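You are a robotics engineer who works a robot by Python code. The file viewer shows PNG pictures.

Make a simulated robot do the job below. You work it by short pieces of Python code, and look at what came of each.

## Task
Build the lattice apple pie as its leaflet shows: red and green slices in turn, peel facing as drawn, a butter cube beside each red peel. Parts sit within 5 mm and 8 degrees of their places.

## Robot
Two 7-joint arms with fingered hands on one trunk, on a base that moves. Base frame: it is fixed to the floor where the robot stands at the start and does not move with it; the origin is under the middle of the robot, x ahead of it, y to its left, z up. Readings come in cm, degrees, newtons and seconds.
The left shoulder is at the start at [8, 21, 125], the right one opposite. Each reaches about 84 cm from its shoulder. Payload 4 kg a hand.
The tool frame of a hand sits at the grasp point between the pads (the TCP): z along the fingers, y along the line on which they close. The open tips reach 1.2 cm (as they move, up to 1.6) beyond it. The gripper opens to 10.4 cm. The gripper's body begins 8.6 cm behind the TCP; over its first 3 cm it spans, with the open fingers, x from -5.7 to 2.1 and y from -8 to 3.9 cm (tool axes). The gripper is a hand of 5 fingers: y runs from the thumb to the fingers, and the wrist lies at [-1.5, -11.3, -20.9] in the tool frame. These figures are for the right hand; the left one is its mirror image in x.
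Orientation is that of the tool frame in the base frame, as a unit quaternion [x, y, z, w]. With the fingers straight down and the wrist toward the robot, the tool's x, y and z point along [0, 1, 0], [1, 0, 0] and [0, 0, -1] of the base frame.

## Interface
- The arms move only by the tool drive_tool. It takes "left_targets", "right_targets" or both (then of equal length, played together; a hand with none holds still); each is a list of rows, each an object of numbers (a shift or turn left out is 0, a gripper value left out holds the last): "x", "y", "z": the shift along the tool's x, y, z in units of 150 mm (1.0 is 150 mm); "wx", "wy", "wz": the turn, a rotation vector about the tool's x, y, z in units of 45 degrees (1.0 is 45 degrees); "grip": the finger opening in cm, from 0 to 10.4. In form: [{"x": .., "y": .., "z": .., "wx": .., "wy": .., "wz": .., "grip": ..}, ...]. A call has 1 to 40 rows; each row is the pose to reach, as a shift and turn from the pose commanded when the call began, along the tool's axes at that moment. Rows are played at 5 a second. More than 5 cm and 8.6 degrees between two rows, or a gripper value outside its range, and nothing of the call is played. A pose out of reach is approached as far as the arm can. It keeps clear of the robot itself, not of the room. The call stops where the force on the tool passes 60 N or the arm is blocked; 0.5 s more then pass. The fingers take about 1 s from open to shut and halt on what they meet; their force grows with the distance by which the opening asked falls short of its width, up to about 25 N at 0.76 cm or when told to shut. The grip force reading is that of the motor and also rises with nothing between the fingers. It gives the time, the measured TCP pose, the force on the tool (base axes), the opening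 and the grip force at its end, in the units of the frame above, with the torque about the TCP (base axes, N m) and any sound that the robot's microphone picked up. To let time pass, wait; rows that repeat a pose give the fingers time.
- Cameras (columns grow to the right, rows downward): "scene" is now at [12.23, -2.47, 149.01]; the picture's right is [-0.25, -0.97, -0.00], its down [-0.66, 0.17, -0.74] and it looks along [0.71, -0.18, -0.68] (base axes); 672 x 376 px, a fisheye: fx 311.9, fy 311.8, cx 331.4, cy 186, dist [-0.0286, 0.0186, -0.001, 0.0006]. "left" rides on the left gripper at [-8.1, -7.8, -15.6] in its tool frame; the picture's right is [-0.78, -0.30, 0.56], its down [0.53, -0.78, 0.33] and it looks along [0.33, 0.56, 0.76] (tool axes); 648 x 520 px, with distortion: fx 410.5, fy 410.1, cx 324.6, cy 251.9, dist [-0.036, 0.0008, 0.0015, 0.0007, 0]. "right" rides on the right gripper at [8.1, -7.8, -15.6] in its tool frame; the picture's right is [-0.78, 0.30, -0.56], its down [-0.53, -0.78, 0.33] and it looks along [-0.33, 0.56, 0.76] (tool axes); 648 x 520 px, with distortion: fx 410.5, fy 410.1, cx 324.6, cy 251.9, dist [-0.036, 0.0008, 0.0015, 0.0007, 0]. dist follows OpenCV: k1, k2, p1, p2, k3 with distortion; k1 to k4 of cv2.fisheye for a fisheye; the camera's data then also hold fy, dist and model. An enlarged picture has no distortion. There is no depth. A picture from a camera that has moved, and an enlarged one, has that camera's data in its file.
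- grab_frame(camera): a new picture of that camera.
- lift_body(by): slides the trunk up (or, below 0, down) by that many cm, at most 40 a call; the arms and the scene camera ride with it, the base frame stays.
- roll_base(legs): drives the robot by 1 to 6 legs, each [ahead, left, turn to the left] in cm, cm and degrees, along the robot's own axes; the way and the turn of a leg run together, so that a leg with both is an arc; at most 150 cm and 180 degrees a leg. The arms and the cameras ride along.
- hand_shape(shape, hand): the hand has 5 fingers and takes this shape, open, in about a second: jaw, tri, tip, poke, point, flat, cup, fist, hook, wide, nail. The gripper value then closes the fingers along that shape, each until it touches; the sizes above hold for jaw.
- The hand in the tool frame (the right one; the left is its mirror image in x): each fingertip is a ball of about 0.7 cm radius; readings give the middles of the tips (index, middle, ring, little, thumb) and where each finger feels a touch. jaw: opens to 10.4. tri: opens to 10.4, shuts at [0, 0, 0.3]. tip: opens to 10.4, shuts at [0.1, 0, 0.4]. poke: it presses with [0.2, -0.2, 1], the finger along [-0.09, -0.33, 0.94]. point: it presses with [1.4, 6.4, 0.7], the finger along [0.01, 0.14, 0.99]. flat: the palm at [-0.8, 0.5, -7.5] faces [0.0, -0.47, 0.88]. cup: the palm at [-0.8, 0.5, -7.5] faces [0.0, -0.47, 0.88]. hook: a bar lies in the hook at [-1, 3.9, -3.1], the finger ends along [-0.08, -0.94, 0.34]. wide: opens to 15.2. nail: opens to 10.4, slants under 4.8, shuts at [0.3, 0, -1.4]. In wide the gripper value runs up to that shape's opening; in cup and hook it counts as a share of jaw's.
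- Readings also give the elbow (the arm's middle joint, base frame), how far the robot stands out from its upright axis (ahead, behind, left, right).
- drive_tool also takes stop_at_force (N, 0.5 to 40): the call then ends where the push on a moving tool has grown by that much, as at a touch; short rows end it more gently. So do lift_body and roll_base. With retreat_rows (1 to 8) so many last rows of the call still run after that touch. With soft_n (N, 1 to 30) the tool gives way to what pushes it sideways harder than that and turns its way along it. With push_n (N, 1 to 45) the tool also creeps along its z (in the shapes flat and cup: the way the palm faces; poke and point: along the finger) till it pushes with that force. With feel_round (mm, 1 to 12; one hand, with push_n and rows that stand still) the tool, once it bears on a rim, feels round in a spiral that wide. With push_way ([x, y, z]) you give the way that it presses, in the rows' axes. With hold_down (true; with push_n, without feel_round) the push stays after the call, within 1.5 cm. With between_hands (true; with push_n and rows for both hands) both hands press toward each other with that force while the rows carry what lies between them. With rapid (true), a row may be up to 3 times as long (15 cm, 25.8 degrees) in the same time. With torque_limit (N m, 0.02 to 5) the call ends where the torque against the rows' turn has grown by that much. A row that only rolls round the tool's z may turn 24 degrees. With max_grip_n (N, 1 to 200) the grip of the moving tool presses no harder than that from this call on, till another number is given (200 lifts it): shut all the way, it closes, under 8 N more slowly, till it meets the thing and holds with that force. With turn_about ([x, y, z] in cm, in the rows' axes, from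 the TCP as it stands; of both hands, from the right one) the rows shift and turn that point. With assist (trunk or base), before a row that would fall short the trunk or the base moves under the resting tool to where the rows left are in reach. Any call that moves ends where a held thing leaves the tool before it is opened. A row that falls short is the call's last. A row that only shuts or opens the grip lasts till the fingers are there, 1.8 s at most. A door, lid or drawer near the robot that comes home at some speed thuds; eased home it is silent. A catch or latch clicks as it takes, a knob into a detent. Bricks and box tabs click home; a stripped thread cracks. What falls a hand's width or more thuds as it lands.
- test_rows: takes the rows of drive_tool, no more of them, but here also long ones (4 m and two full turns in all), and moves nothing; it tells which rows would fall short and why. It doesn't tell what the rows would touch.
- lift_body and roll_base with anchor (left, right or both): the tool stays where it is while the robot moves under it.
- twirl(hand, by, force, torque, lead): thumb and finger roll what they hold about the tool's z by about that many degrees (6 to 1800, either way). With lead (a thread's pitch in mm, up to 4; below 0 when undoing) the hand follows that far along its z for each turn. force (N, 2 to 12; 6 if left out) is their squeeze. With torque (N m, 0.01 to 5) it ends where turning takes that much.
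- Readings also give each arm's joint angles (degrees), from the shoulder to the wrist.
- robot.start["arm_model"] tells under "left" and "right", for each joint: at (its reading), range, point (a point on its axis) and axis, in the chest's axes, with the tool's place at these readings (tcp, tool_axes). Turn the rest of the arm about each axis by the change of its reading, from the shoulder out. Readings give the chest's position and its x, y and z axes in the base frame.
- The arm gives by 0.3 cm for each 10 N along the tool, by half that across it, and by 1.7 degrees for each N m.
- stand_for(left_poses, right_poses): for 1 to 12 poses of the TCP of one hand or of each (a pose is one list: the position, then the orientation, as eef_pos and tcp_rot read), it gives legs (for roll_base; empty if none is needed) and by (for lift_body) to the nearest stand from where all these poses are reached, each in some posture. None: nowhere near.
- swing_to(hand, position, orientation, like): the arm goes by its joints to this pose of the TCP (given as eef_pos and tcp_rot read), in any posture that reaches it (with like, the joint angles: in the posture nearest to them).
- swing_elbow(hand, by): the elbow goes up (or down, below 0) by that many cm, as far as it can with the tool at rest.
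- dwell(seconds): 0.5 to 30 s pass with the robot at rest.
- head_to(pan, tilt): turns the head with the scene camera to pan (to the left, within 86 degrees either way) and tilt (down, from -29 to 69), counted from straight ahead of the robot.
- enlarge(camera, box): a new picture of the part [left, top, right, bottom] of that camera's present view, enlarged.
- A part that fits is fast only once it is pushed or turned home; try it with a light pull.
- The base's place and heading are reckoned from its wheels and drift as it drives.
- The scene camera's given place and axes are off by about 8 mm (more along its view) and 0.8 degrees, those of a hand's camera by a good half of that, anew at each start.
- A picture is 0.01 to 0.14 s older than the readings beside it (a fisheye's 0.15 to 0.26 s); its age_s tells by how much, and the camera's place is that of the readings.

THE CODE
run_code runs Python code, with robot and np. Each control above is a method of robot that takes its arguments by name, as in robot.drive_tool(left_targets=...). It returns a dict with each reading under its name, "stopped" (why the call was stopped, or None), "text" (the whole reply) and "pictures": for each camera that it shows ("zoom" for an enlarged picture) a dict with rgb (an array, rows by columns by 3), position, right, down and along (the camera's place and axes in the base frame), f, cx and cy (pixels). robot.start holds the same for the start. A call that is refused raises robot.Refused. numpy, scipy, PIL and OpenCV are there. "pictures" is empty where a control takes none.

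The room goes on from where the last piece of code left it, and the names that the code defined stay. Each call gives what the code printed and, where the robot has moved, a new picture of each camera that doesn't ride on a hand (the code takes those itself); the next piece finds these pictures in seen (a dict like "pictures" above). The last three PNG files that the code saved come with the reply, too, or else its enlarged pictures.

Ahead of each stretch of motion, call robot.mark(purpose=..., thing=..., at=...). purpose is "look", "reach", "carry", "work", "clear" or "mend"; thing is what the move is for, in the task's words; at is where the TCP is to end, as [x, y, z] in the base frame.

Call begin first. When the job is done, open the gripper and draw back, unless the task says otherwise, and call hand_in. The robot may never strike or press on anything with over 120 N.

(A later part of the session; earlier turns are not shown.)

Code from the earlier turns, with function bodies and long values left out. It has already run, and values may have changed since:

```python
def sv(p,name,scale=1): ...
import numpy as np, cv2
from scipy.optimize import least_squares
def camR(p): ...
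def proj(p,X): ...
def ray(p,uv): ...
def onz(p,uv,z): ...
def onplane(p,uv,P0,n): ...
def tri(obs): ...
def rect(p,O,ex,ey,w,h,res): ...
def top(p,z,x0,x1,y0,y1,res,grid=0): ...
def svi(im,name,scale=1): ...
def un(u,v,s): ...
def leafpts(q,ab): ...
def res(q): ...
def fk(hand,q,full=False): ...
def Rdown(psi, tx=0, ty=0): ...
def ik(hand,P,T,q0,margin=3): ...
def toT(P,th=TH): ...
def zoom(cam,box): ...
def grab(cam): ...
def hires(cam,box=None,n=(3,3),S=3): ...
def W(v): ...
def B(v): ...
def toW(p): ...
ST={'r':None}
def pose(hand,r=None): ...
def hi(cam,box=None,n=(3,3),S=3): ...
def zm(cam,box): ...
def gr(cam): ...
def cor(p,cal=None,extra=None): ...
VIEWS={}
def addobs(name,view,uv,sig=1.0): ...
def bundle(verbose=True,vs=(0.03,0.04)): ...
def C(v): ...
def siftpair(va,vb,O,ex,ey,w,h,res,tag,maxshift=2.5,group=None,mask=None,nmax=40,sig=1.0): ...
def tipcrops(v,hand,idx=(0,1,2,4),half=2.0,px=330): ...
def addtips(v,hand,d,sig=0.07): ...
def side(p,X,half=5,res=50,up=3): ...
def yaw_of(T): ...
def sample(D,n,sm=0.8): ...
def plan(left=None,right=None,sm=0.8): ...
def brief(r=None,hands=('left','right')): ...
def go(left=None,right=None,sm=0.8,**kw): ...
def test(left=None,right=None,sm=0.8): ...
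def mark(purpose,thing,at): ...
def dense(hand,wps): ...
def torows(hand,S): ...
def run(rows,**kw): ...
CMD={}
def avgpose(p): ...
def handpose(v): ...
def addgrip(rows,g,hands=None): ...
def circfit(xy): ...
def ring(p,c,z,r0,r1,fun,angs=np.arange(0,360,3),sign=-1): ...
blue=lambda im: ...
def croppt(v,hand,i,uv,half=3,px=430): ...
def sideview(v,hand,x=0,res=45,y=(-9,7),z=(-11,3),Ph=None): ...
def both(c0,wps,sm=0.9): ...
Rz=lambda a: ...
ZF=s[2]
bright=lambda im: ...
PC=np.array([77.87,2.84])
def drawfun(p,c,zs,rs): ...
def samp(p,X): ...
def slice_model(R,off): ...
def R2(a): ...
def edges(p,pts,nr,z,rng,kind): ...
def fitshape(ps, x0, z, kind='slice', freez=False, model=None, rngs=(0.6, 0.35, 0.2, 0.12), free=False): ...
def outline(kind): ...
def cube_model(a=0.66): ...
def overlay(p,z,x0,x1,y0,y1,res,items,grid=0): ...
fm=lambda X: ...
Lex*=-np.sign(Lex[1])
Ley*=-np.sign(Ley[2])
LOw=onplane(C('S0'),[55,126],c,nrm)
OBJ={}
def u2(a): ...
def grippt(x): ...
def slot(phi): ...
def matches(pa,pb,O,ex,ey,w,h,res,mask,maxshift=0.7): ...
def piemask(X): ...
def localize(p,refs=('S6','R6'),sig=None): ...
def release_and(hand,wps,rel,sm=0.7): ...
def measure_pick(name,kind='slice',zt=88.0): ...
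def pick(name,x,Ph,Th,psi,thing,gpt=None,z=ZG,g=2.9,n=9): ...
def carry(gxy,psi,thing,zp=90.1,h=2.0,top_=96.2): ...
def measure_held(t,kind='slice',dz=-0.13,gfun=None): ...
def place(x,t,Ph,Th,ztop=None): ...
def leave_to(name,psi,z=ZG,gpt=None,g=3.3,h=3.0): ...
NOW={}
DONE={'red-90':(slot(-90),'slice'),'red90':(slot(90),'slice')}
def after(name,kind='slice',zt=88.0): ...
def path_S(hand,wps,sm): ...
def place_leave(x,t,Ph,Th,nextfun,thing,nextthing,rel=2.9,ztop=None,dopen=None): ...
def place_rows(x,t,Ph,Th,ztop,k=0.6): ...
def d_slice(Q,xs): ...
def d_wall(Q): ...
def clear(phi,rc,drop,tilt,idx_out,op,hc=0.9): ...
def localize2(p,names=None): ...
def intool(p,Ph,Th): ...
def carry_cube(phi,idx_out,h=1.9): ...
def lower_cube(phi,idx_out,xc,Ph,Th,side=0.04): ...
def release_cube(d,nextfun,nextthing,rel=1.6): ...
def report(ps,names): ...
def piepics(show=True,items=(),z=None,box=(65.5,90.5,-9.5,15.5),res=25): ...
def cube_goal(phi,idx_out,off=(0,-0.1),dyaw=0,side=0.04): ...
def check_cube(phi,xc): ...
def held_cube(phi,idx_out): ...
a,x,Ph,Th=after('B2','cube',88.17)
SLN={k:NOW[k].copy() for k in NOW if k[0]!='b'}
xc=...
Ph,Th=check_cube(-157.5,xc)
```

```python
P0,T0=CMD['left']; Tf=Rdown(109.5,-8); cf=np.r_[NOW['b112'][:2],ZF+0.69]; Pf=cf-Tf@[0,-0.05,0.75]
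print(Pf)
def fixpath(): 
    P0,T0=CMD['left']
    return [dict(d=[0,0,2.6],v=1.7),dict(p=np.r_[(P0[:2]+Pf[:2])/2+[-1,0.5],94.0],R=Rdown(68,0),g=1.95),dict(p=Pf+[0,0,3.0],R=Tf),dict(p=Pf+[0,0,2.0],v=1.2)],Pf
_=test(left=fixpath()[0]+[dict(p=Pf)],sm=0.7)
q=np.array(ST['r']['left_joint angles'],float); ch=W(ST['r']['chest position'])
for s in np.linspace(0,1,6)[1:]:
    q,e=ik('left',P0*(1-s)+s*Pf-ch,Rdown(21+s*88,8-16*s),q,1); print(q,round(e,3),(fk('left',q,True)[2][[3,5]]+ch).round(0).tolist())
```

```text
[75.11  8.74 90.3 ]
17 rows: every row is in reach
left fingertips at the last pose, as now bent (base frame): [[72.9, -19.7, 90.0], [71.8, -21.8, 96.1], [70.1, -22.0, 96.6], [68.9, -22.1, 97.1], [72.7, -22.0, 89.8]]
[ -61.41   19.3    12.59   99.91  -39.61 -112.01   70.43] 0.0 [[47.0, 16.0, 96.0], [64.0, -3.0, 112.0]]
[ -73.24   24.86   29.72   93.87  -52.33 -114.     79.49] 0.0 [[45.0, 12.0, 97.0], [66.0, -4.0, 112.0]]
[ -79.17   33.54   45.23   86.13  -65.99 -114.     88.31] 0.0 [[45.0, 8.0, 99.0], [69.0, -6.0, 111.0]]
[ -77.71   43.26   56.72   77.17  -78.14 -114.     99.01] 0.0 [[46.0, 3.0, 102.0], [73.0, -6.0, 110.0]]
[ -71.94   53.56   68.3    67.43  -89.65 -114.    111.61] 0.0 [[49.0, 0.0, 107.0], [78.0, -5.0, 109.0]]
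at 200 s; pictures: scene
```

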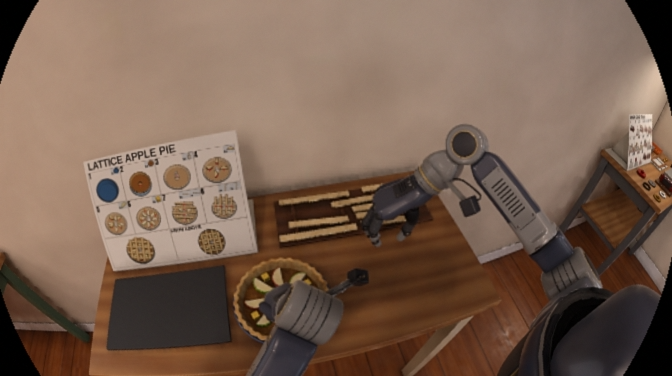

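```python
DONE['b202']=(np.r_[PC+6.8*u2(-157.5),-157.5],'cube')
P0,T0=CMD['left']; P=P0+[-0.01,0.05,-0.03]; rows=torows('left',[(P,T0,None)]); rows[-1]['grip']=1.6
mark('carry','butter cube',P); r=run({'left_targets':rows})
mark('mend','butter cube',Pf); r=go(left=fixpath()[0],sm=0.7)
a=localize2(avgpose(zm('left',[250,160,560,408]))); Ph,Th=handpose(a); print('hand',Ph,CMD['left'][0])
az=avgpose(zm('left',[290,280,470,424])); az['extra']=a['extra']
xq,info=fitshape(C(az),NOW['b112'],ZF+1.38,'cube',model=cube_model(),rngs=(0.3,0.15,0.1)); print(xq,info,NOW['b112'],DONE['b112'])
g=DONE['b112'][0]; svi(overlay(C(az),ZF+1.38,g[0]-4,g[0]+4,g[1]-4,g[1]+4,70,[(outline('cube'),g,(0,255,255)),(outline('cube'),xq,(255,0,255))],1),'a.png')
ps=piepics(items=[(outline(k),t_,(0,255,255)) for t_,k in DONE.values()]); report(ps[1:],{k:DONE[k] for k in ('b202','red180','green-135')})
```

```text
t 200.8 stopped: None []
left [71.81  0.35 90.59] yaw 21.3 z-axis [-7.2 -2.9] F [2.05 0.53 0.7 ] open 1.52 grip 0.1 q [-60.6, 16.5, 11.8, 104.8, -32.3, -107.1, 57.0] elbow [46. 17. 96.]
   tips [[-0.15, 1.37, 0.5], [0.84, -0.38, -5.91], [-0.13, -1.5, 0.2]] {'left_touch': [None, None, None, None, [-0.38, -2.31, 0.46]]}
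   meas-cmd [ 0.05 -0.16  0.1 ] [ 0.   -0.23  0.09]
t 204.5 stopped: None []
left [74.97  8.59 92.34] yaw 109.4 z-axis [-2.5  7.4] F [-0.78 -0.21 -0.2 ] open 2.01 grip 0.1 q [-74.0, 57.3, 72.2, 70.8, -95.2, -113.0, 109.5] elbow [ 48.  -1. 108.]
   tips [[-0.01, 1.7, 0.39], [0.89, -0.41, -4.69], [-0.05, -1.82, 0.29]] {}
   meas-cmd [-0.14 -0.15  0.04] [-0.14 -0.19 -0.11]
landmarks left 2 86 90 [ 0.06 -0.04  0.    0.01 -0.01  0.02]
hand [75.01  8.66 92.31] [75.11  8.74 92.3 ]
[ 75.05   8.77 108.79  90.24] (19, 48) [ 75.09   8.8  108.99] (array([ 75.27,   9.12, 112.5 ]), 'cube')
landmarks right 8 472 530 [ 0.07 -0.03  0.03 -0.08  0.03  0.09]
landmarks scene 3 142 167 [ 0.02  0.03  0.02  0.01 -0.    0.01]
   b202 error [0. 0. 0.] (0, 48)
   red180 error [ 0.05  0.   -0.62] (88, 90)
   green-135 error [-0.03 -0.04 -1.47] (14, 90)
at 205 s; pictures: scene, a.png, b.png
```

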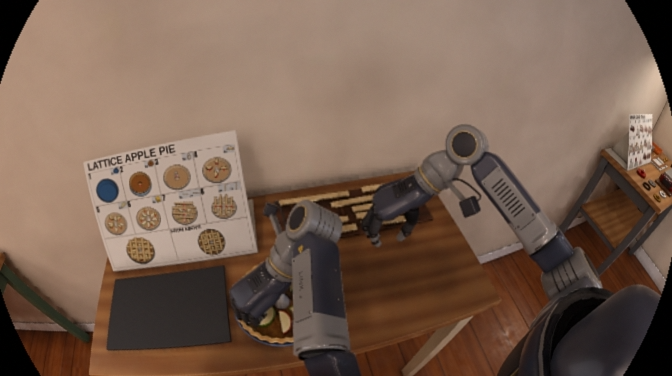

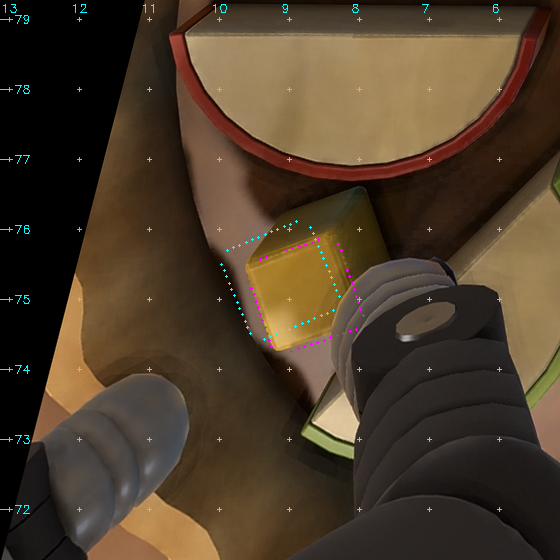

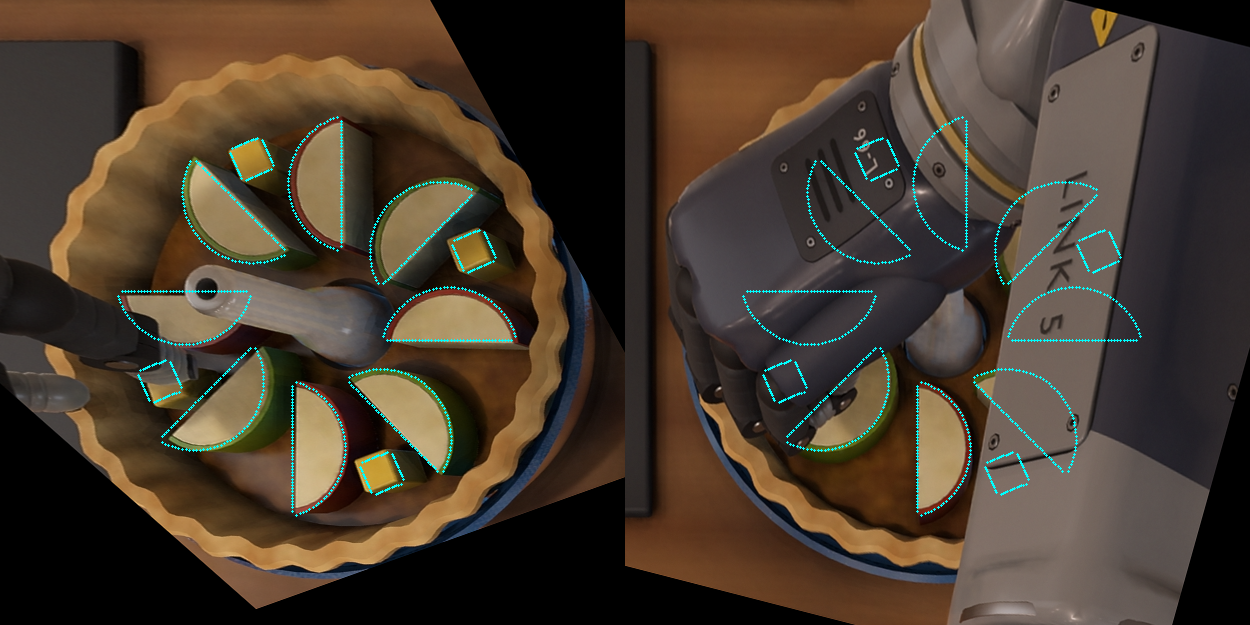

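```python
P0,T0=CMD['left']; CMD['left']=(0.6*Ph+0.4*P0,T0); Pg=Pf+[0.1,0.08,0.05]
mark('mend','butter cube',Pg)
r=go(left=[dict(p=Pg+[0,0,1.3],v=0.7),dict(p=Pg,v=0.5)],sm=0.5,stop_at_force=3)
if not r['stopped']: r=run({'left_targets':[dict(grip=0.0)]},max_grip_n=8)
a=localize2(avgpose(zm('left',[250,160,560,408]))); Ph,Th=handpose(a); print('hand',Ph,CMD['left'][0])
az=avgpose(zm('left',[290,280,470,424])); az['extra']=a['extra']
xq,info=fitshape(C(az),NOW['b112'],ZF+1.38,'cube',model=cube_model(),rngs=(0.3,0.15,0.1)); print(xq,info)
svi(overlay(C(az),ZF+1.38,g[0]-4,g[0]+4,g[1]-4,g[1]+4,70,[(outline('cube'),g,(0,255,255)),(outline('cube'),xq,(255,0,255))],1),'a.png')
```

```text
t 206.0 stopped: None []
left [75.15  8.7  90.38] yaw 109.6 z-axis [-2.4  7.4] F [0.42 0.28 0.2 ] open 2.02 grip 0.0 q [-75.0, 62.6, 83.8, 69.0, -103.1, -104.7, 112.5] elbow [ 48.  -3. 111.]
   tips [[-0.01, 1.7, 0.39], [0.89, -0.41, -4.69], [-0.05, -1.82, 0.29]] {}
   meas-cmd [-0.06 -0.12  0.03] [-0.09 -0.31  0.11]
t 207.4 stopped: None []
left [75.14  8.72 90.38] yaw 109.5 z-axis [-2.4  7.5] F [ 0.06 -0.41  0.9 ] open 1.12 grip 8.1 q [-75.1, 62.6, 83.9, 69.0, -103.1, -104.7, 112.5] elbow [ 48.  -3. 111.]
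   tips [[-0.12, 1.14, 0.35], [0.92, -0.27, -5.28], [0.07, -1.24, 0.36]] {'left_touch': [[0.0, 0.66, 0.33], None, None, None, [0.04, -0.72, 0.25]]}
   meas-cmd [-0.07 -0.11  0.03] [ 0.01 -0.26 -0.01]
landmarks left 2 87 93 [ 0.02 -0.08 -0.03  0.   -0.    0.02]
hand [75.18  8.82 90.48] [75.21  8.82 90.35]
[ 75.14   8.63 114.41  90.24] (15, 48)
at 207 s; pictures: scene, a.png
```

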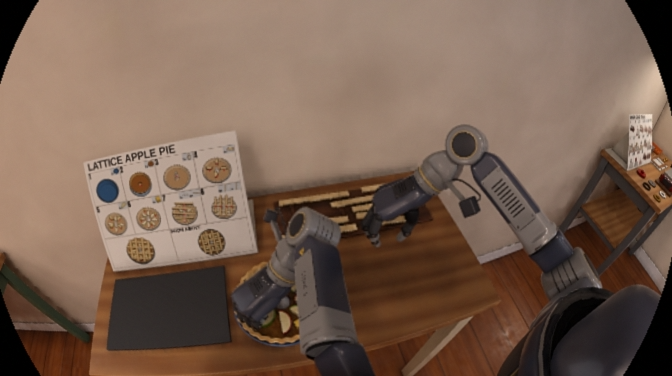

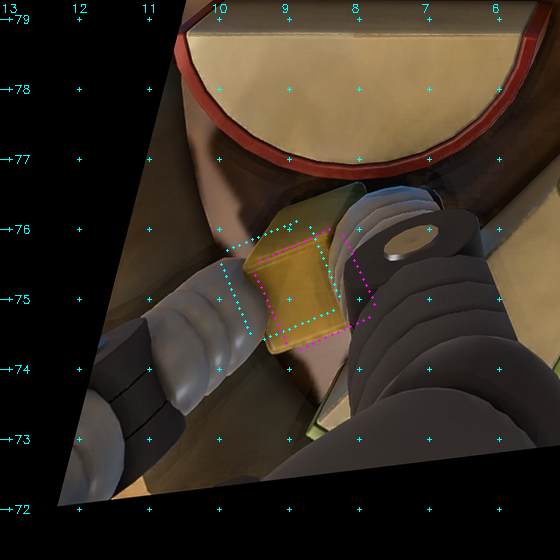

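```python
mark('mend','butter cube',CMD['left'][0]+[0.17,0.25,0])
r=go(left=[dict(d=[0.17,0.25,0.08],R=Rz(2.5)@CMD['left'][1],t=1.5)],sm=0.4)
a=localize2(avgpose(zm('left',[250,160,560,408]))); Ph,Th=handpose(a); print('hand',Ph,CMD['left'][0])
az=avgpose(zm('left',[290,280,470,424])); az['extra']=a['extra']
svi(overlay(C(az),ZF+1.45,g[0]-4,g[0]+4,g[1]-4,g[1]+4,70,[(outline('cube'),g,(0,255,255)),(outline('slice'),NOW['red90'],(255,0,255))],1),'a.png')
```

```text
t 208.4 stopped: None []
left [75.37  9.08 90.59] yaw 112.2 z-axis [-2.8  7.5] F [-0.1 -0.8 -0.2] open 1.12 grip 8.2 q [-73.4, 64.3, 85.5, 67.8, -104.9, -104.8, 114.4] elbow [ 49.  -4. 112.]
   tips [[-0.12, 1.14, 0.35], [0.94, -0.25, -5.97], [0.07, -1.24, 0.36]] {'left_touch': [[-0.06, 0.7, 0.29], None, None, None, [0.06, -0.74, 0.3]]}
   meas-cmd [-0.01  0.    0.16] [ 0.1  -0.18  0.14]
landmarks left 2 73 88 [ 0.08 -0.02 -0.1   0.01 -0.01  0.02]
hand [75.38  9.09 90.61] [75.38  9.07 90.43]
at 208 s; pictures: scene, a.png
```

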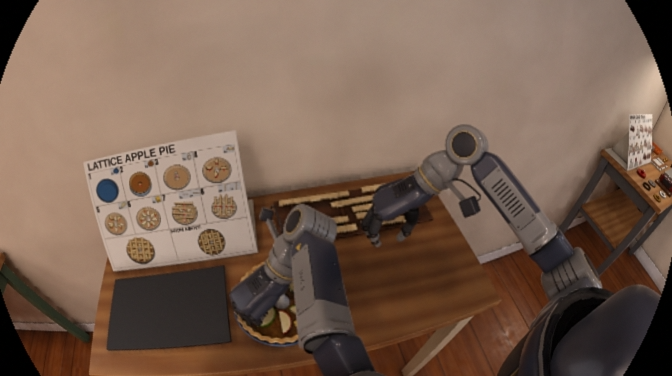

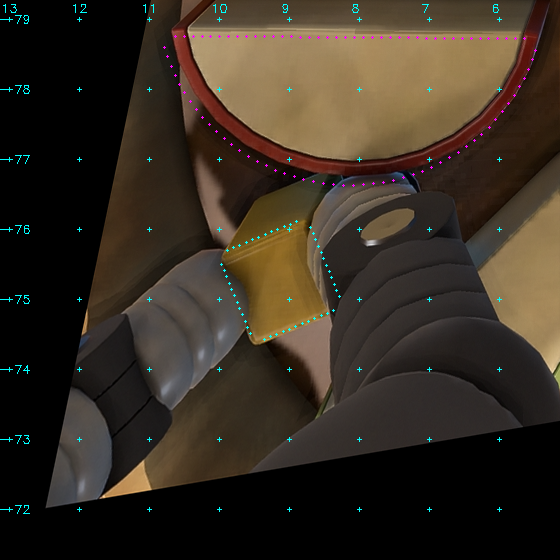

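```python
P0,T0=CMD['left']; P=P0+[0,0,-0.1]; rows=torows('left',[(P,T0,None)]*2); rows[-1]['grip']=1.6
r=run({'left_targets':rows})
wp=[dict(d=[0,0,2.6],v=1.7),dict(d=[-0.3,2,2.5],R=Rdown(100,-4),v=2.5),dict(p=[76,20,99],R=Rdown(50),g=3.0),dict(p=[77,33,101],R=Rdown(0))]
mark('clear','butter cube',[77,33,101]); rows=plan(left=wp,sm=0.7); print(robot.test_rows(**rows)['text'][:30]); r=run(rows)
NOW['b112']=DONE['b112'][0].copy(); NOW.pop('b202')
b=localize(avgpose(zm('right',[170,15,410,205]))); s_=localize(zm('scene',[230,248,336,352])); report((b,s_),DONE)
svi(np.hstack([overlay(C(p),ZF+1.3,65.5,90.5,-9.5,15.5,25,[(outline(k),t_,(0,255,255)) for t_,k in DONE.values()]) for p in (b,s_)]),'b.png')
print('dish',ring(C(s_),[78,2.9],89.6,10.2,11.0,blue,np.arange(100,280,2)),'filling edge',ring(C(s_),[78,2.9],ZF,8.1,8.8,bright,np.arange(-100,100,2),sign=1))
svi(b['rgb'],'a.png',1.4)
```

```text
t 209.6 stopped: None []
left [75.45  9.03 90.29] yaw 112.2 z-axis [-2.8  7.5] F [ 0.15 -0.37  0.3 ] open 1.41 grip 0.1 q [-73.2, 64.2, 85.6, 67.5, -104.7, -104.6, 114.5] elbow [ 49.  -4. 112.]
   tips [[-0.09, 1.34, 0.45], [0.94, -0.25, -5.97], [-0.03, -1.47, 0.35]] {'left_touch': [[-0.27, 1.79, 0.52], None, None, None, None]}
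   meas-cmd [ 0.07 -0.04 -0.04] [ 0.1  -0.18  0.14]
every row is in reach
left fin
t 213.9 stopped: None []
left [ 76.78  33.02 100.94] yaw 0.1 z-axis [0.4 0.2] F [ 0.04 -0.09  0.6 ] open 2.89 grip 0.0 q [-34.1, 63.0, 83.9, 123.9, -31.8, -102.0, -73.8] elbow [ 64.   6. 111.]
   tips [[-0.07, 2.26, 0.34], [0.92, -0.41, -4.85], [0.01, -2.27, 0.28]] {}
   meas-cmd [-0.22  0.02 -0.06] [ 0.16 -0.38  0.07]
localize right 43 of 144 shift [-0.02 -0.03] rms 0.030
localize scene 14 of 97 shift [ 0.   -0.04] rms 0.037
   red-90 error [-0.05 -0.1  -1.4 ] (136, 180)
   red90 error [ 0.13 -0.1   0.36] (58, 180)
   red0 error [ 0.09 -0.    0.77] (87, 180)
   red180 error [ 0.06 -0.1  -0.42] (88, 180)
   green135 error [ 0.03 -0.42 -0.96] (86, 180)
   green45 error [ 0.25 -0.04 -8.6 ] (58, 180)
   green-45 error [ 0.15 -0.15 -1.41] (88, 180)
   green-135 error [-0.05 -0.05 -3.41] (90, 180)
   b-67 error [ 0.    0.18 -0.96] (38, 96)
   b112 error [0.14 0.22 6.85] (11, 96)
   b22 error [-0.06 -0.04  1.34] (26, 96)
   b202 error [ 0.12  0.08 -2.78] (47, 96)
dish (array([77.84,  2.87]), np.float64(10.494), np.int64(53), np.float64(0.008)) filling edge (array([77.87,  2.9 ]), np.float64(8.452), np.int64(46), np.float64(0.012))
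at 214 s; pictures: scene, b.png, a.png
```

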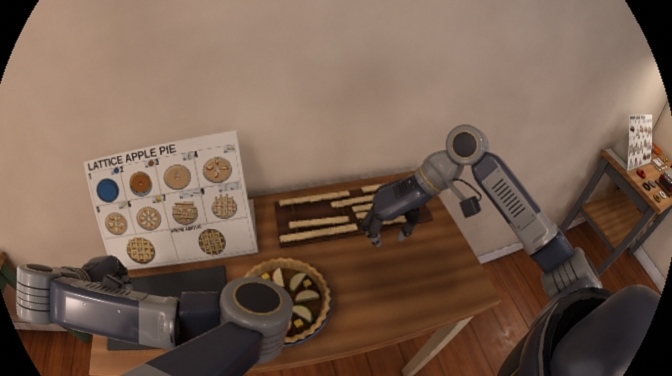

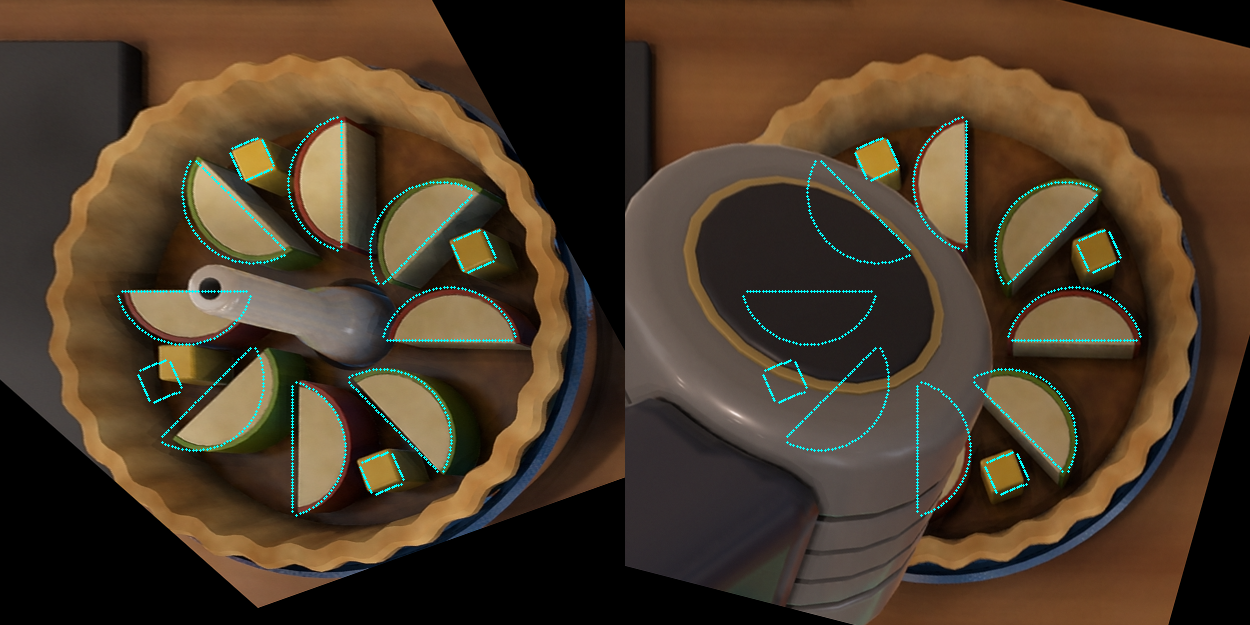

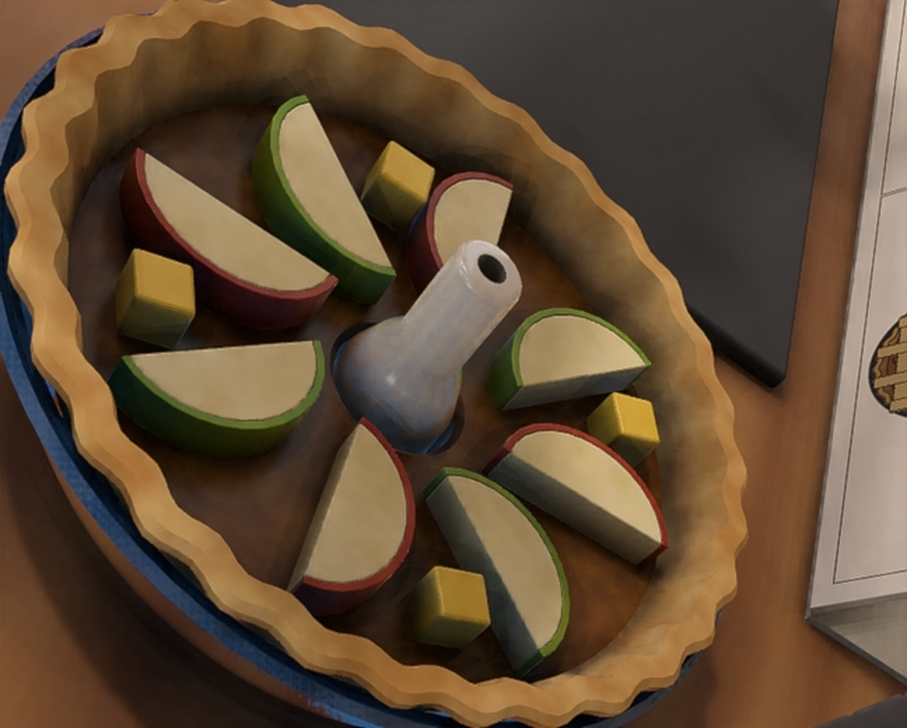

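```python
mark('mend','butter cube',[76,8.4,90.6])
r=robot.swing_elbow(hand='left',by=-17); ST['r']=r; brief(r,['left'])
b=localize(avgpose(zm('right',[170,15,410,205]))); s_=localize(zm('scene',[230,248,336,352])); NOW['b112']=np.array([75.95,8.45,92.]); NOW['green45']=SLN['green45'].copy()
report((b,s_),DONE)
svi(np.hstack([overlay(C(p),ZF+1.3,65.5,90.5,-9.5,15.5,25,[(outline(k),t_,(0,255,255)) for t_,k in DONE.values()]) for p in (b,s_)]),'b.png')
```

```text
t 215.7 stopped: None []
left [ 76.88  32.97 100.8 ] yaw 0.2 z-axis [0.1 0.1] F [ 0.23 -0.55 -0.3 ] open 2.89 grip 0.1 q [-2.0, 24.3, 34.1, 123.8, 6.4, -112.0, -29.0] elbow [54. 21. 97.]
   tips [[-0.07, 2.26, 0.34], [0.92, -0.41, -4.85], [0.01, -2.27, 0.28]] {}
localize right 48 of 135 shift [0.01 0.01] rms 0.032
localize scene 58 of 168 shift [-0.    0.04] rms 0.042
   red-90 error [-0.04 -0.05 -1.23] (120, 180)
   red90 error [0.1  0.   0.05] (110, 180)
   red0 error [ 0.05 -0.02  0.77] (89, 180)
   red180 error [ 0.05  0.01 -0.67] (95, 180)
   green135 error [-0.   -0.32 -1.01] (116, 180)
   green45 error [0.15 0.02 0.16] (103, 180)
   green-45 error [ 0.14 -0.13  1.  ] (103, 180)
   green-135 error [-0.03 -0.   -1.83] (100, 180)
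   b-67 error [ 0.01  0.16 -1.09] (46, 96)
   b112 error [  0.77  -0.64 -22.1 ] (55, 96)
   b22 error [-0.08 -0.06  1.54] (44, 96)
   b202 error [ 0.1   0.17 -2.48] (60, 96)
at 216 s; pictures: scene, b.png
```

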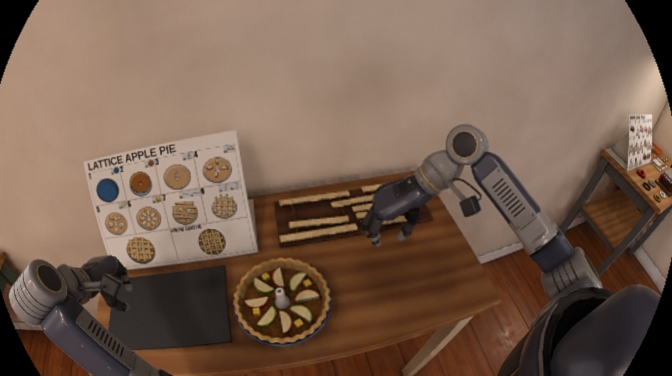

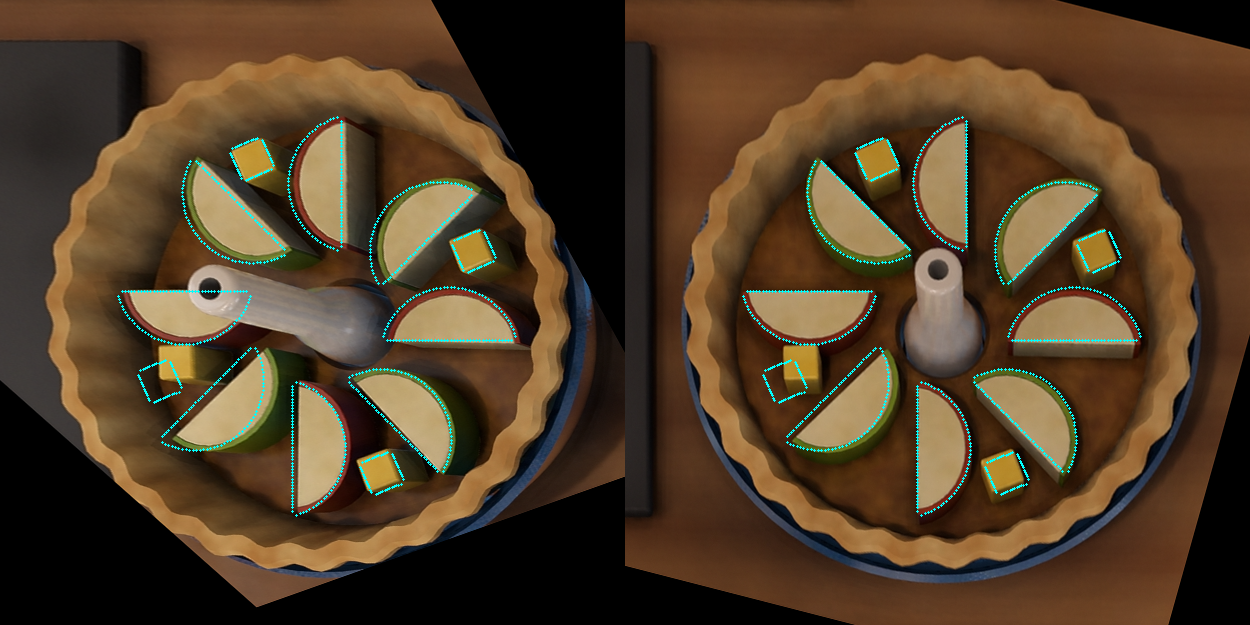

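```python
SLN={k:NOW[k].copy() for k in NOW if k[0]!='b'}
Pm,Tm=pose('left'); CMD['left']=((CMD['left'][0]+Pm)/2,CMD['left'][1])
Pg=np.array([76.15,8.42,90.52]); mark('mend','butter cube',Pg)
wp=[dict(p=[76.3,12,95.5],R=Rdown(-82),g=2.0),dict(p=Pg+[0,0,3.2],R=Rdown(-89.6),v=2),dict(p=Pg+[0,0,1.7],v=1.2)]
rows=plan(left=wp,sm=0.7); print(robot.test_rows(**rows)['text'][:30]); r=run(rows)
a=localize2(avgpose(zm('left',[250,160,560,408]))); Ph,Th=handpose(a); print('hand',Ph,CMD['left'][0])
az=avgpose(zm('left',[290,280,470,424])); az['extra']=a['extra']
xq,info=fitshape(C(az),NOW['b112'],ZF+1.38,'cube',model=cube_model(),rngs=(0.3,0.15,0.1)); print(xq,info,NOW['b112'])
svi(overlay(C(az),ZF+1.38,g[0]-4,g[0]+4,g[1]-4,g[1]+4,70,[(outline('cube'),g,(0,255,255)),(outline('cube'),xq,(255,0,255))],1),'a.png')
```

```text
every row is in reach
left fin
t 219.4 stopped: None []
left [76.1   8.32 92.38] yaw -89.4 z-axis [ 0.3 -0.2] F [ 0.09  0.04 -0.4 ] open 1.93 grip 0.1 q [-7.0, 21.4, 2.4, 99.0, 38.9, -110.6, -67.2] elbow [53. 22. 96.]
   tips [[-0.12, 1.73, 0.37], [0.92, -0.41, -4.85], [0.05, -1.81, 0.3]] {}
   meas-cmd [-0.05 -0.1   0.16] [-0.18 -0.27  0.2 ]
landmarks left 5 223 243 [-0.03  0.09 -0.04  0.02  0.03 -0.02]
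hand [76.18  8.39 92.44] [76.15  8.42 92.22]
[76.03  8.48 91.23 90.24] (25, 48) [76.04  8.48 90.4 ]
at 219 s; pictures: scene, a.png
```

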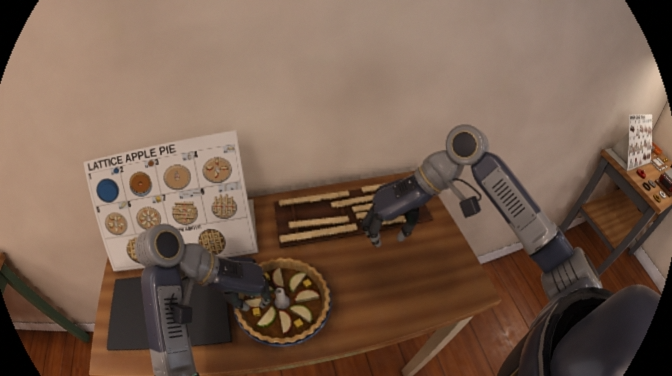

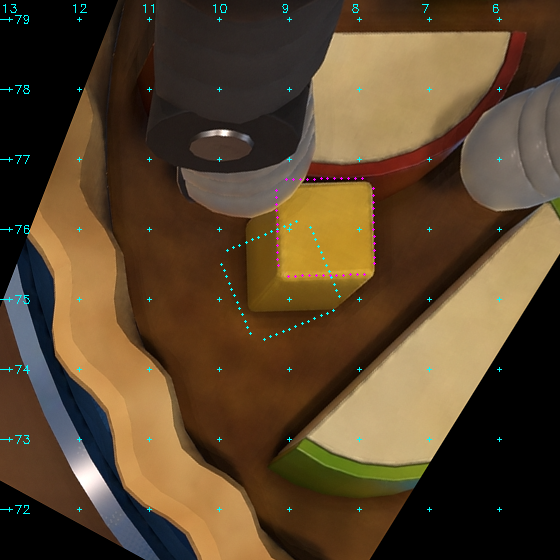

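```python
CMD['left']=(np.array([76.16,8.39,92.33]),CMD['left'][1]); Pg=np.array([76.1,8.47,90.47])
r=go(left=[dict(p=Pg+[0,0,1.1],v=0.7),dict(p=Pg,v=0.5)],sm=0.5,stop_at_force=3)
if not r['stopped']: r=run({'left_targets':[dict(grip=0.0)]},max_grip_n=6)
def lookcube(x0,zt=ZF+1.38):
    a=localize2(avgpose(zm('left',[250,160,560,408]))); Ph,Th=handpose(a); print('hand',Ph,CMD['left'][0])
    az=avgpose(zm('left',[290,280,470,424])); az['extra']=a['extra']; s_=localize2(zm('scene',[230,248,336,352]))
    svi(np.hstack([overlay(C(p),zt,g[0]-3,g[0]+3,g[1]-3.5,g[1]+3,85,[(outline('cube'),g,(0,255,255))]+[(outline('slice'),SLN[k],(255,0,255)) for k in ('red90','green135')],1) for p in (az,s_)]),'a.png'); return Ph,Th
Ph,Th=lookcube(xq)
```

```text
t 220.6 stopped: None []
left [76.2   8.51 90.44] yaw -89.4 z-axis [ 0.3 -0.2] F [-0.71  0.68 -0.1 ] open 1.93 grip 0.1 q [-6.7, 19.4, 2.3, 97.4, 38.3, -107.9, -69.5] elbow [51. 22. 96.]
   tips [[-0.12, 1.73, 0.37], [0.92, -0.41, -4.85], [0.05, -1.81, 0.3]] {}
   meas-cmd [ 0.1   0.04 -0.03] [-0.18 -0.27  0.2 ]
t 221.7 stopped: None []
left [76.22  8.5  90.48] yaw -89.4 z-axis [ 0.3 -0.2] F [ 0.09 -1.26  0.5 ] open 0.61 grip 6.1 q [-6.7, 19.4, 2.3, 97.5, 38.3, -107.9, -69.6] elbow [51. 22. 96.]
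   tips [[-0.14, 1.14, 0.49], [0.91, -0.43, -5.2], [-0.05, -1.21, 0.3]] {'left_touch': [[-0.13, 0.7, 0.59], None, None, None, [-0.01, -0.58, 0.44]]}
   meas-cmd [0.12 0.03 0.01] [-0.18 -0.27  0.2 ]
landmarks left 5 196 214 [ 0.06 -0.01 -0.    0.01  0.02  0.02]
hand [76.15  8.5  90.51] [76.1   8.47 90.47]
landmarks scene 8 372 447 [-0.01 -0.01  0.05  0.01  0.    0.04]
at 222 s; pictures: scene, a.png
```

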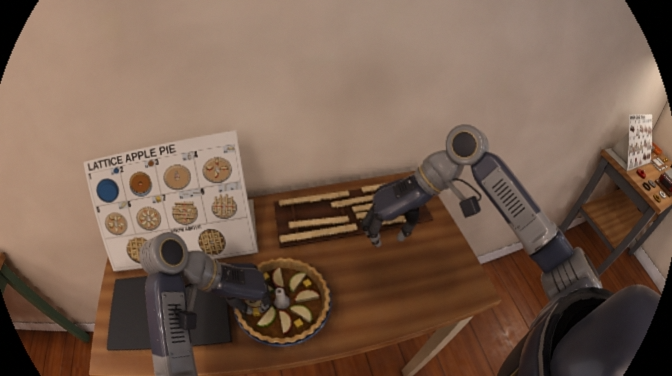

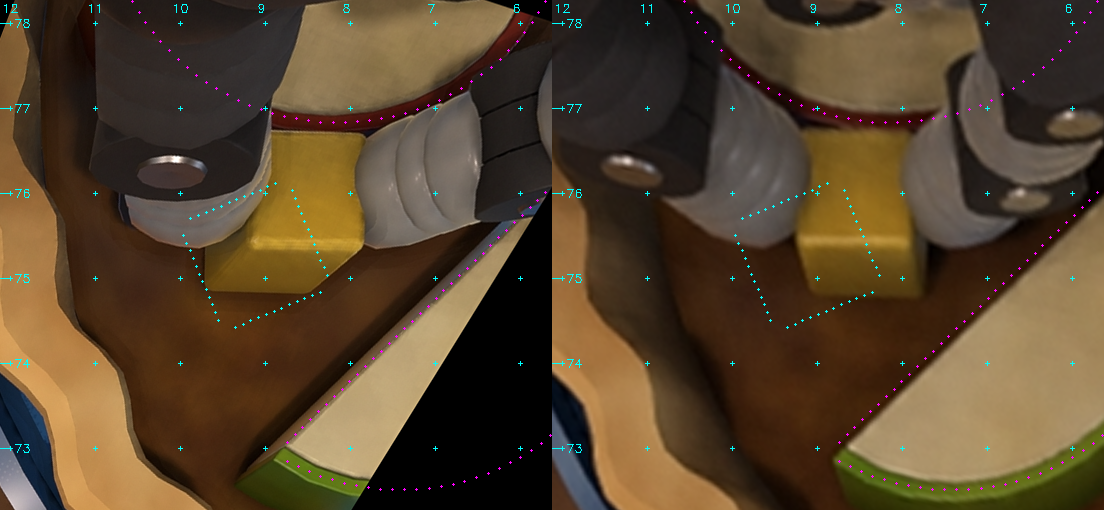

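```python
P0,T0=CMD['left']; mark('mend','butter cube',P0+[-0.78,0.55,0])
r=go(left=[dict(d=[-0.4,0.2,0.12],R=Rz(6)@T0,t=1.5),dict(d=[-0.37,0.36,-0.04],R=Rz(22)@T0,t=2.5)],sm=0.5)
Ph,Th=lookcube(xq,ZF+1.44)
```

```text
t 223.3 stopped: None []
left [75.37  9.07 90.48] yaw -67.4 z-axis [0.1 0. ] F [ 0.16  0.93 -0.6 ] open 0.54 grip 7.0 q [-8.7, 10.6, 3.6, 108.4, 31.8, -97.9, -51.7] elbow [47. 22. 95.]
   tips [[-0.21, 1.19, 0.5], [0.85, -0.33, -5.81], [0.02, -1.2, 0.39]] {'left_touch': [[-0.13, 0.8, 0.46], None, None, None, [-0.09, -0.59, 0.4]]}
   meas-cmd [ 0.04  0.04 -0.07] [ 0.04 -0.11  0.21]
landmarks left 5 154 211 [-0.1  -0.03 -0.03 -0.02 -0.01 -0.11]
hand [75.34  9.01 90.57] [75.33  9.03 90.55]
landmarks scene 8 367 458 [-0.01 -0.01  0.05  0.02  0.    0.04]
at 223 s; pictures: scene, a.png
```

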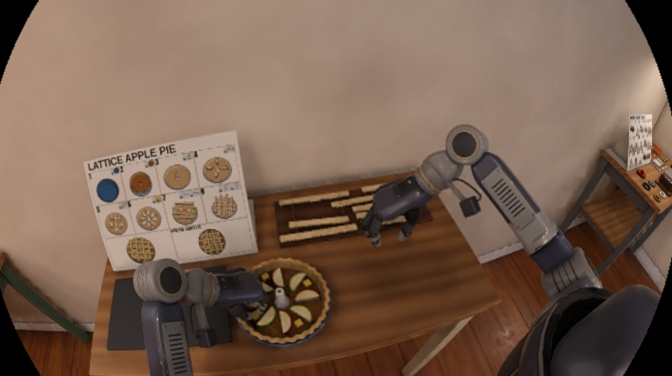

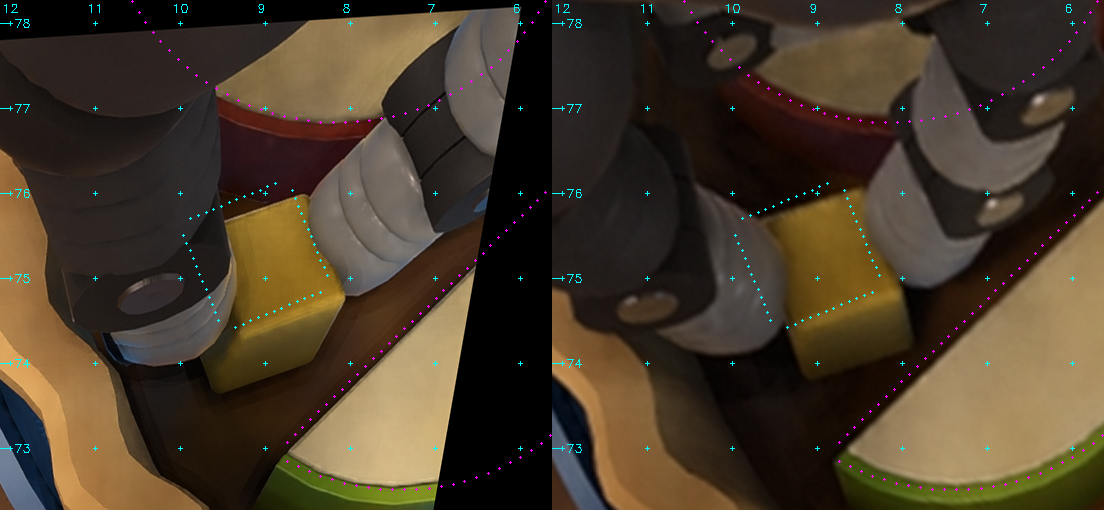

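```python
P0,T0=CMD['left']; P=P0+[0.03,0.12,-0.03]; rows=torows('left',[(P,T0,None)]*2); rows[-1]['grip']=1.95
r=run({'left_targets':rows}); Ph,Th=lookcube(xq,ZF+1.38)
```

```text
t 224.9 stopped: None []
left [75.45  9.07 90.45] yaw -67.7 z-axis [0.3 0.1] F [ 1.07 -3.89  0.4 ] open 2.3 grip 0.1 q [-8.6, 10.7, 3.6, 108.3, 31.8, -98.0, -51.9] elbow [47. 23. 96.]
   tips [[-0.09, 1.81, 0.37], [0.82, -0.34, -4.81], [0.01, -1.68, 0.27]] {'left_touch': [None, None, None, None, [-0.14, -2.79, -0.16]]}
   meas-cmd [ 0.09 -0.08 -0.07] [ 0.13 -0.32 -0.13]
landmarks left 5 196 225 [-0.11 -0.37  0.09 -0.05  0.04  0.07]
hand [75.48  8.68 90.58] [75.36  9.15 90.52]
landmarks scene 8 358 456 [ 0.18 -0.1   0.14 -0.06 -0.02  0.18]
at 225 s; pictures: scene, a.png
```

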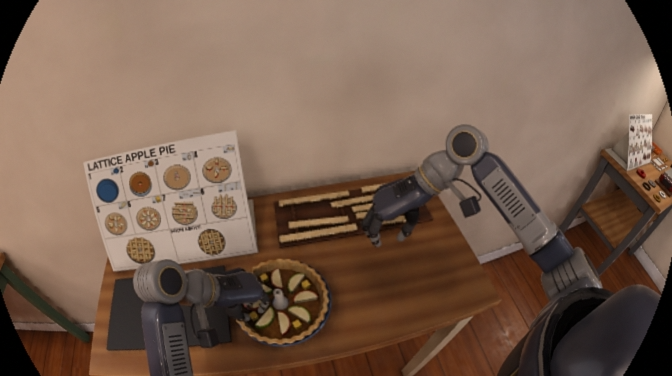

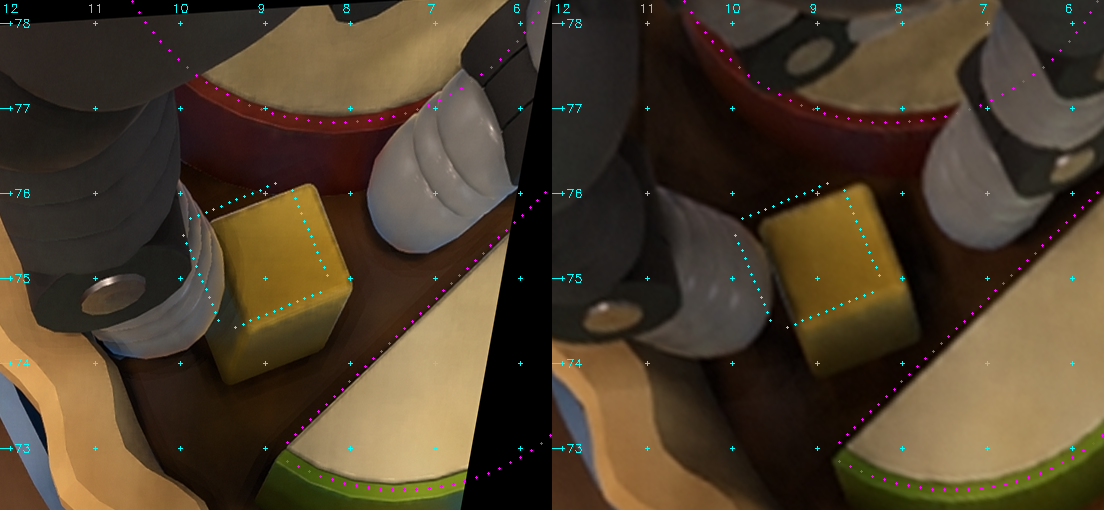

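```python
wp=[dict(d=[0,0,2.6],v=1.3),dict(d=[0,2.5,2.5],v=2.5),dict(p=[80,28,101],R=Rdown(-75))]
mark('clear','butter cube',[80,28,101]); r=go(left=wp,sm=0.7)
VIEWS['S7']=hi('scene',[95,130,440,360],(4,3),5); VIEWS['R7']=avgpose(hi('right',[120,0,648,300],(3,2),3)); VIEWS['L7']=avgpose(hi('left',[20,0,560,330],(3,2),3))
for va,vb in (('R7','S7'),('R7','L2'),('S7','L2'),('L7','S7'),('L7','L2'),('R7','R6')): print(va,vb,siftpair(va,vb,LOw,Lex,Ley,42,30,25,'leaf',1.5,nmax=15))
PT=bundle(1)
for v,an in (('S7',np.arange(100,280,2)),('R7',np.arange(170,300,2)),('L7',np.arange(60,190,2))): print(v,'dish',ring(C(v),[77.8,3.2],89.6,10.1,11.0,blue,an))
for v,an in (('S7',np.arange(-100,100,2)),('R7',np.arange(-20,140,2)),('L7',np.arange(-140,20,2))): print(v,'filling edge',ring(C(v),[77.8,3.2],ZF,8.15,8.75,bright,an,sign=1))
svi(np.hstack([top(C(p),ZF+1.3,65.5,90.5,-9.5,15.5,20,1) for p in ('R7','S7','L7')]),'a.png')
```

```text
t 228.2 stopped: None []
left [ 80.01  27.78 100.87] yaw -75.0 z-axis [0.4 0. ] F [ 0.28 -0.42 -0.1 ] open 2.19 grip 0.0 q [46.4, 42.3, -29.5, 92.9, 66.3, -115.3, -59.6] elbow [ 56.  38. 102.]
   tips [[-0.09, 1.81, 0.37], [0.86, -0.48, -4.71], [0.03, -1.87, 0.29]] {}
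   meas-cmd [ 0.01 -0.22 -0.13] [ 0.   -0.36  0.05]
R7 S7 (987, 15, array([ 0.03, -0.01]))
R7 L2 (351, 15, array([ 0.04, -0.02]))
S7 L2 (437, 15, array([ 0.02, -0.01]))
L7 S7 (40, 15, array([-0.21,  0.12]))
L7 L2 0
R7 R6 (1749, 15, array([0.1, 0. ]))
left [-0.46 -0.04  0.26 -0.22 -0.64 -0.04] sd [0.06 0.07 0.07 0.1  0.09 0.07]
right [-0.36 -0.27 -0.93  0.09 -0.    0.26] sd [0.06 0.07 0.07 0.09 0.07 0.07]
scene [-0.64  0.16 -0.29  0.25  0.08  0.53] sd [0.12 0.12 0.08 0.09 0.1  0.06]
odo [ 0.19 -0.6  -0.66] cost 138.5 n 1221 heights {'fill0': (np.float64(88.07), np.float64(0.09)), 'striptop': (np.float64(87.89), np.float64(0.1))}
S7 dish (array([77.89,  2.87]), np.float64(10.533), np.int64(85), np.float64(0.01))
R7 dish (array([77.88,  3.  ]), np.float64(10.553), np.int64(60), np.float64(0.011))
L7 dish (array([78.52,  2.45]), np.float64(11.14), np.int64(21), np.float64(0.009))
S7 filling edge (array([77.69,  3.23]), np.float64(8.542), np.int64(68), np.float64(0.026))
R7 filling edge (array([77.73,  3.21]), np.float64(8.489), np.int64(38), np.float64(0.039))
L7 filling edge (array([77.86,  3.03]), np.float64(8.437), np.int64(37), np.float64(0.013))
at 228 s; pictures: scene, a.png
```

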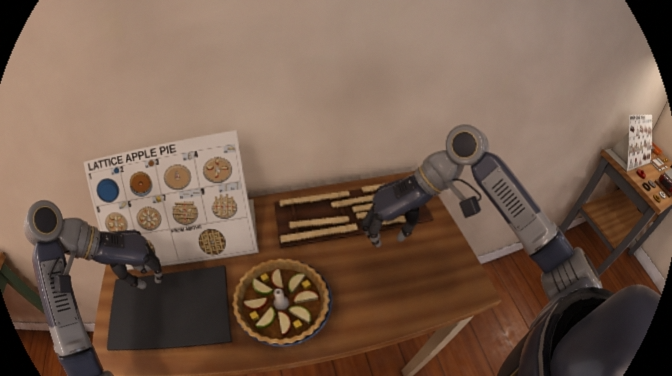

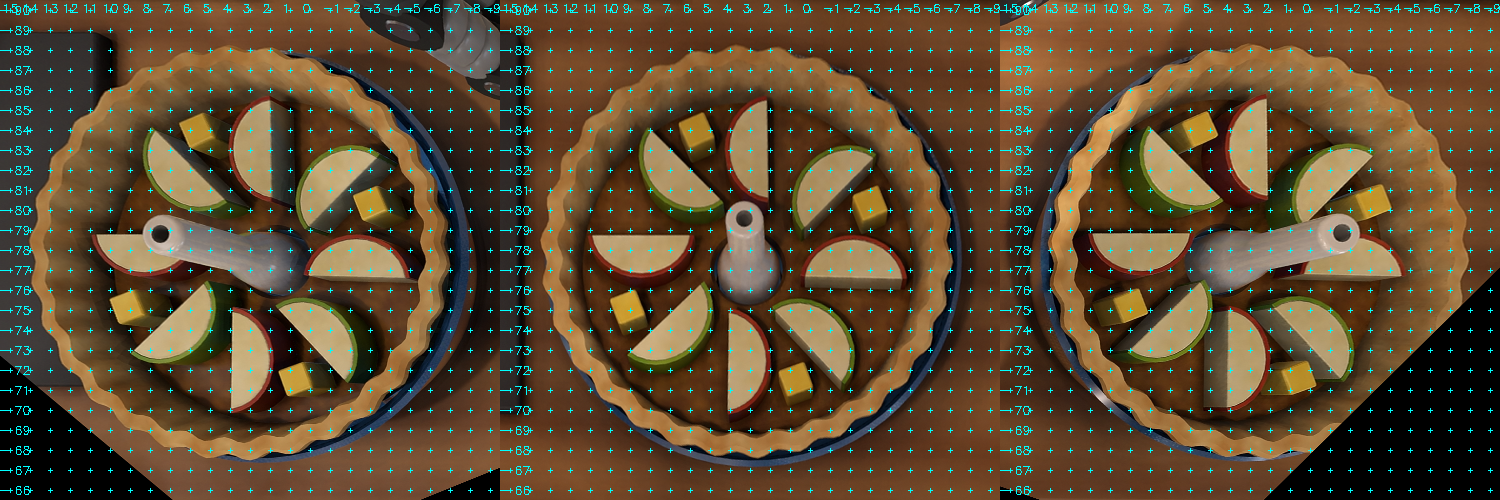

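```python
def survey(ps,ref,verbose=True):
    out={}
    for n,(t_,kind) in DONE.items():
        x_,info=fitshape(ps,ref[n],ZF+(1.2 if kind=='slice' else 1.38),kind,model=cube_model() if kind=='cube' else None,freez=True,rngs=(0.4,0.25,0.15,0.1)); out[n]=x_
        if verbose: print('  %-10s'%n,'error',x_[:3]-t_,'|%.2f|'%np.linalg.norm(x_[:2]-t_[:2]),'z %.2f'%x_[3],info)
    return out
def rigid(out,ref):
    ks=[k for k in out if k[0]!='b']; A=np.array([ref[k][:2] for k in ks])-PC; Bq=np.array([out[k][:2] for k in ks])-PC
    s=least_squares(lambda y:(A@R2(y[2]).T+y[:2]-Bq).ravel(),[0,0,0.]).x
    pl=np.linalg.lstsq(np.c_[Bq,np.ones(len(Bq))],np.array([out[k][3] for k in ks]),rcond=None)[0]; print('shift, turn',s,'tilt',pl[:2]*57.3,'z',pl[2]); return s
NOW['b112']=np.array([75.3,8.83,112.5]); REF={k:NOW[k].copy() for k in NOW}
o7=survey([C('R7'),C('S7'),C('L7')],{k:v+[-0.12,0.28,0] for k,v in REF.items()}); s7=rigid(o7,REF)
svi(np.hstack([top(C(p),90.6,65.5,90.5,-9.5,15.5,28,0) for p in ('S6','S7')]),'a.png')
```

```text
red-90     error [-0.19  0.25 -1.48] |0.31| z 90.08 (135, 270)
  red90      error [ 0.01  0.27 -0.1 ] |0.27| z 90.05 (140, 270)
  red0       error [-0.07  0.27  0.82] |0.27| z 90.16 (161, 270)
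  red180     error [-0.05  0.26 -0.57] |0.26| z 90.06 (127, 270)
  green135   error [-0.09 -0.   -1.31] |0.09| z 90.02 (190, 270)
  green45    error [-0.03  0.31  0.06] |0.31| z 90.23 (168, 270)
  green-45   error [0.02 0.14 0.17] |0.14| z 90.08 (177, 270)
  green-135  error [-0.14  0.32 -1.97] |0.35| z 90.02 (154, 270)
  b-67       error [-0.11  0.38 -1.08] |0.39| z 90.27 (39, 144)
  b112       error [-0.09  0.   -1.59] |0.09| z 90.21 (78, 144)
  b22        error [-0.14  0.24  0.47] |0.28| z 90.17 (75, 144)
  b202       error [ 0.    0.49 -2.79] |0.49| z 90.21 (86, 144)
shift, turn [-0.12  0.29 -0.11] tilt [0.78 0.07] z 90.08804006074573
at 228 s; pictures: a.png
```

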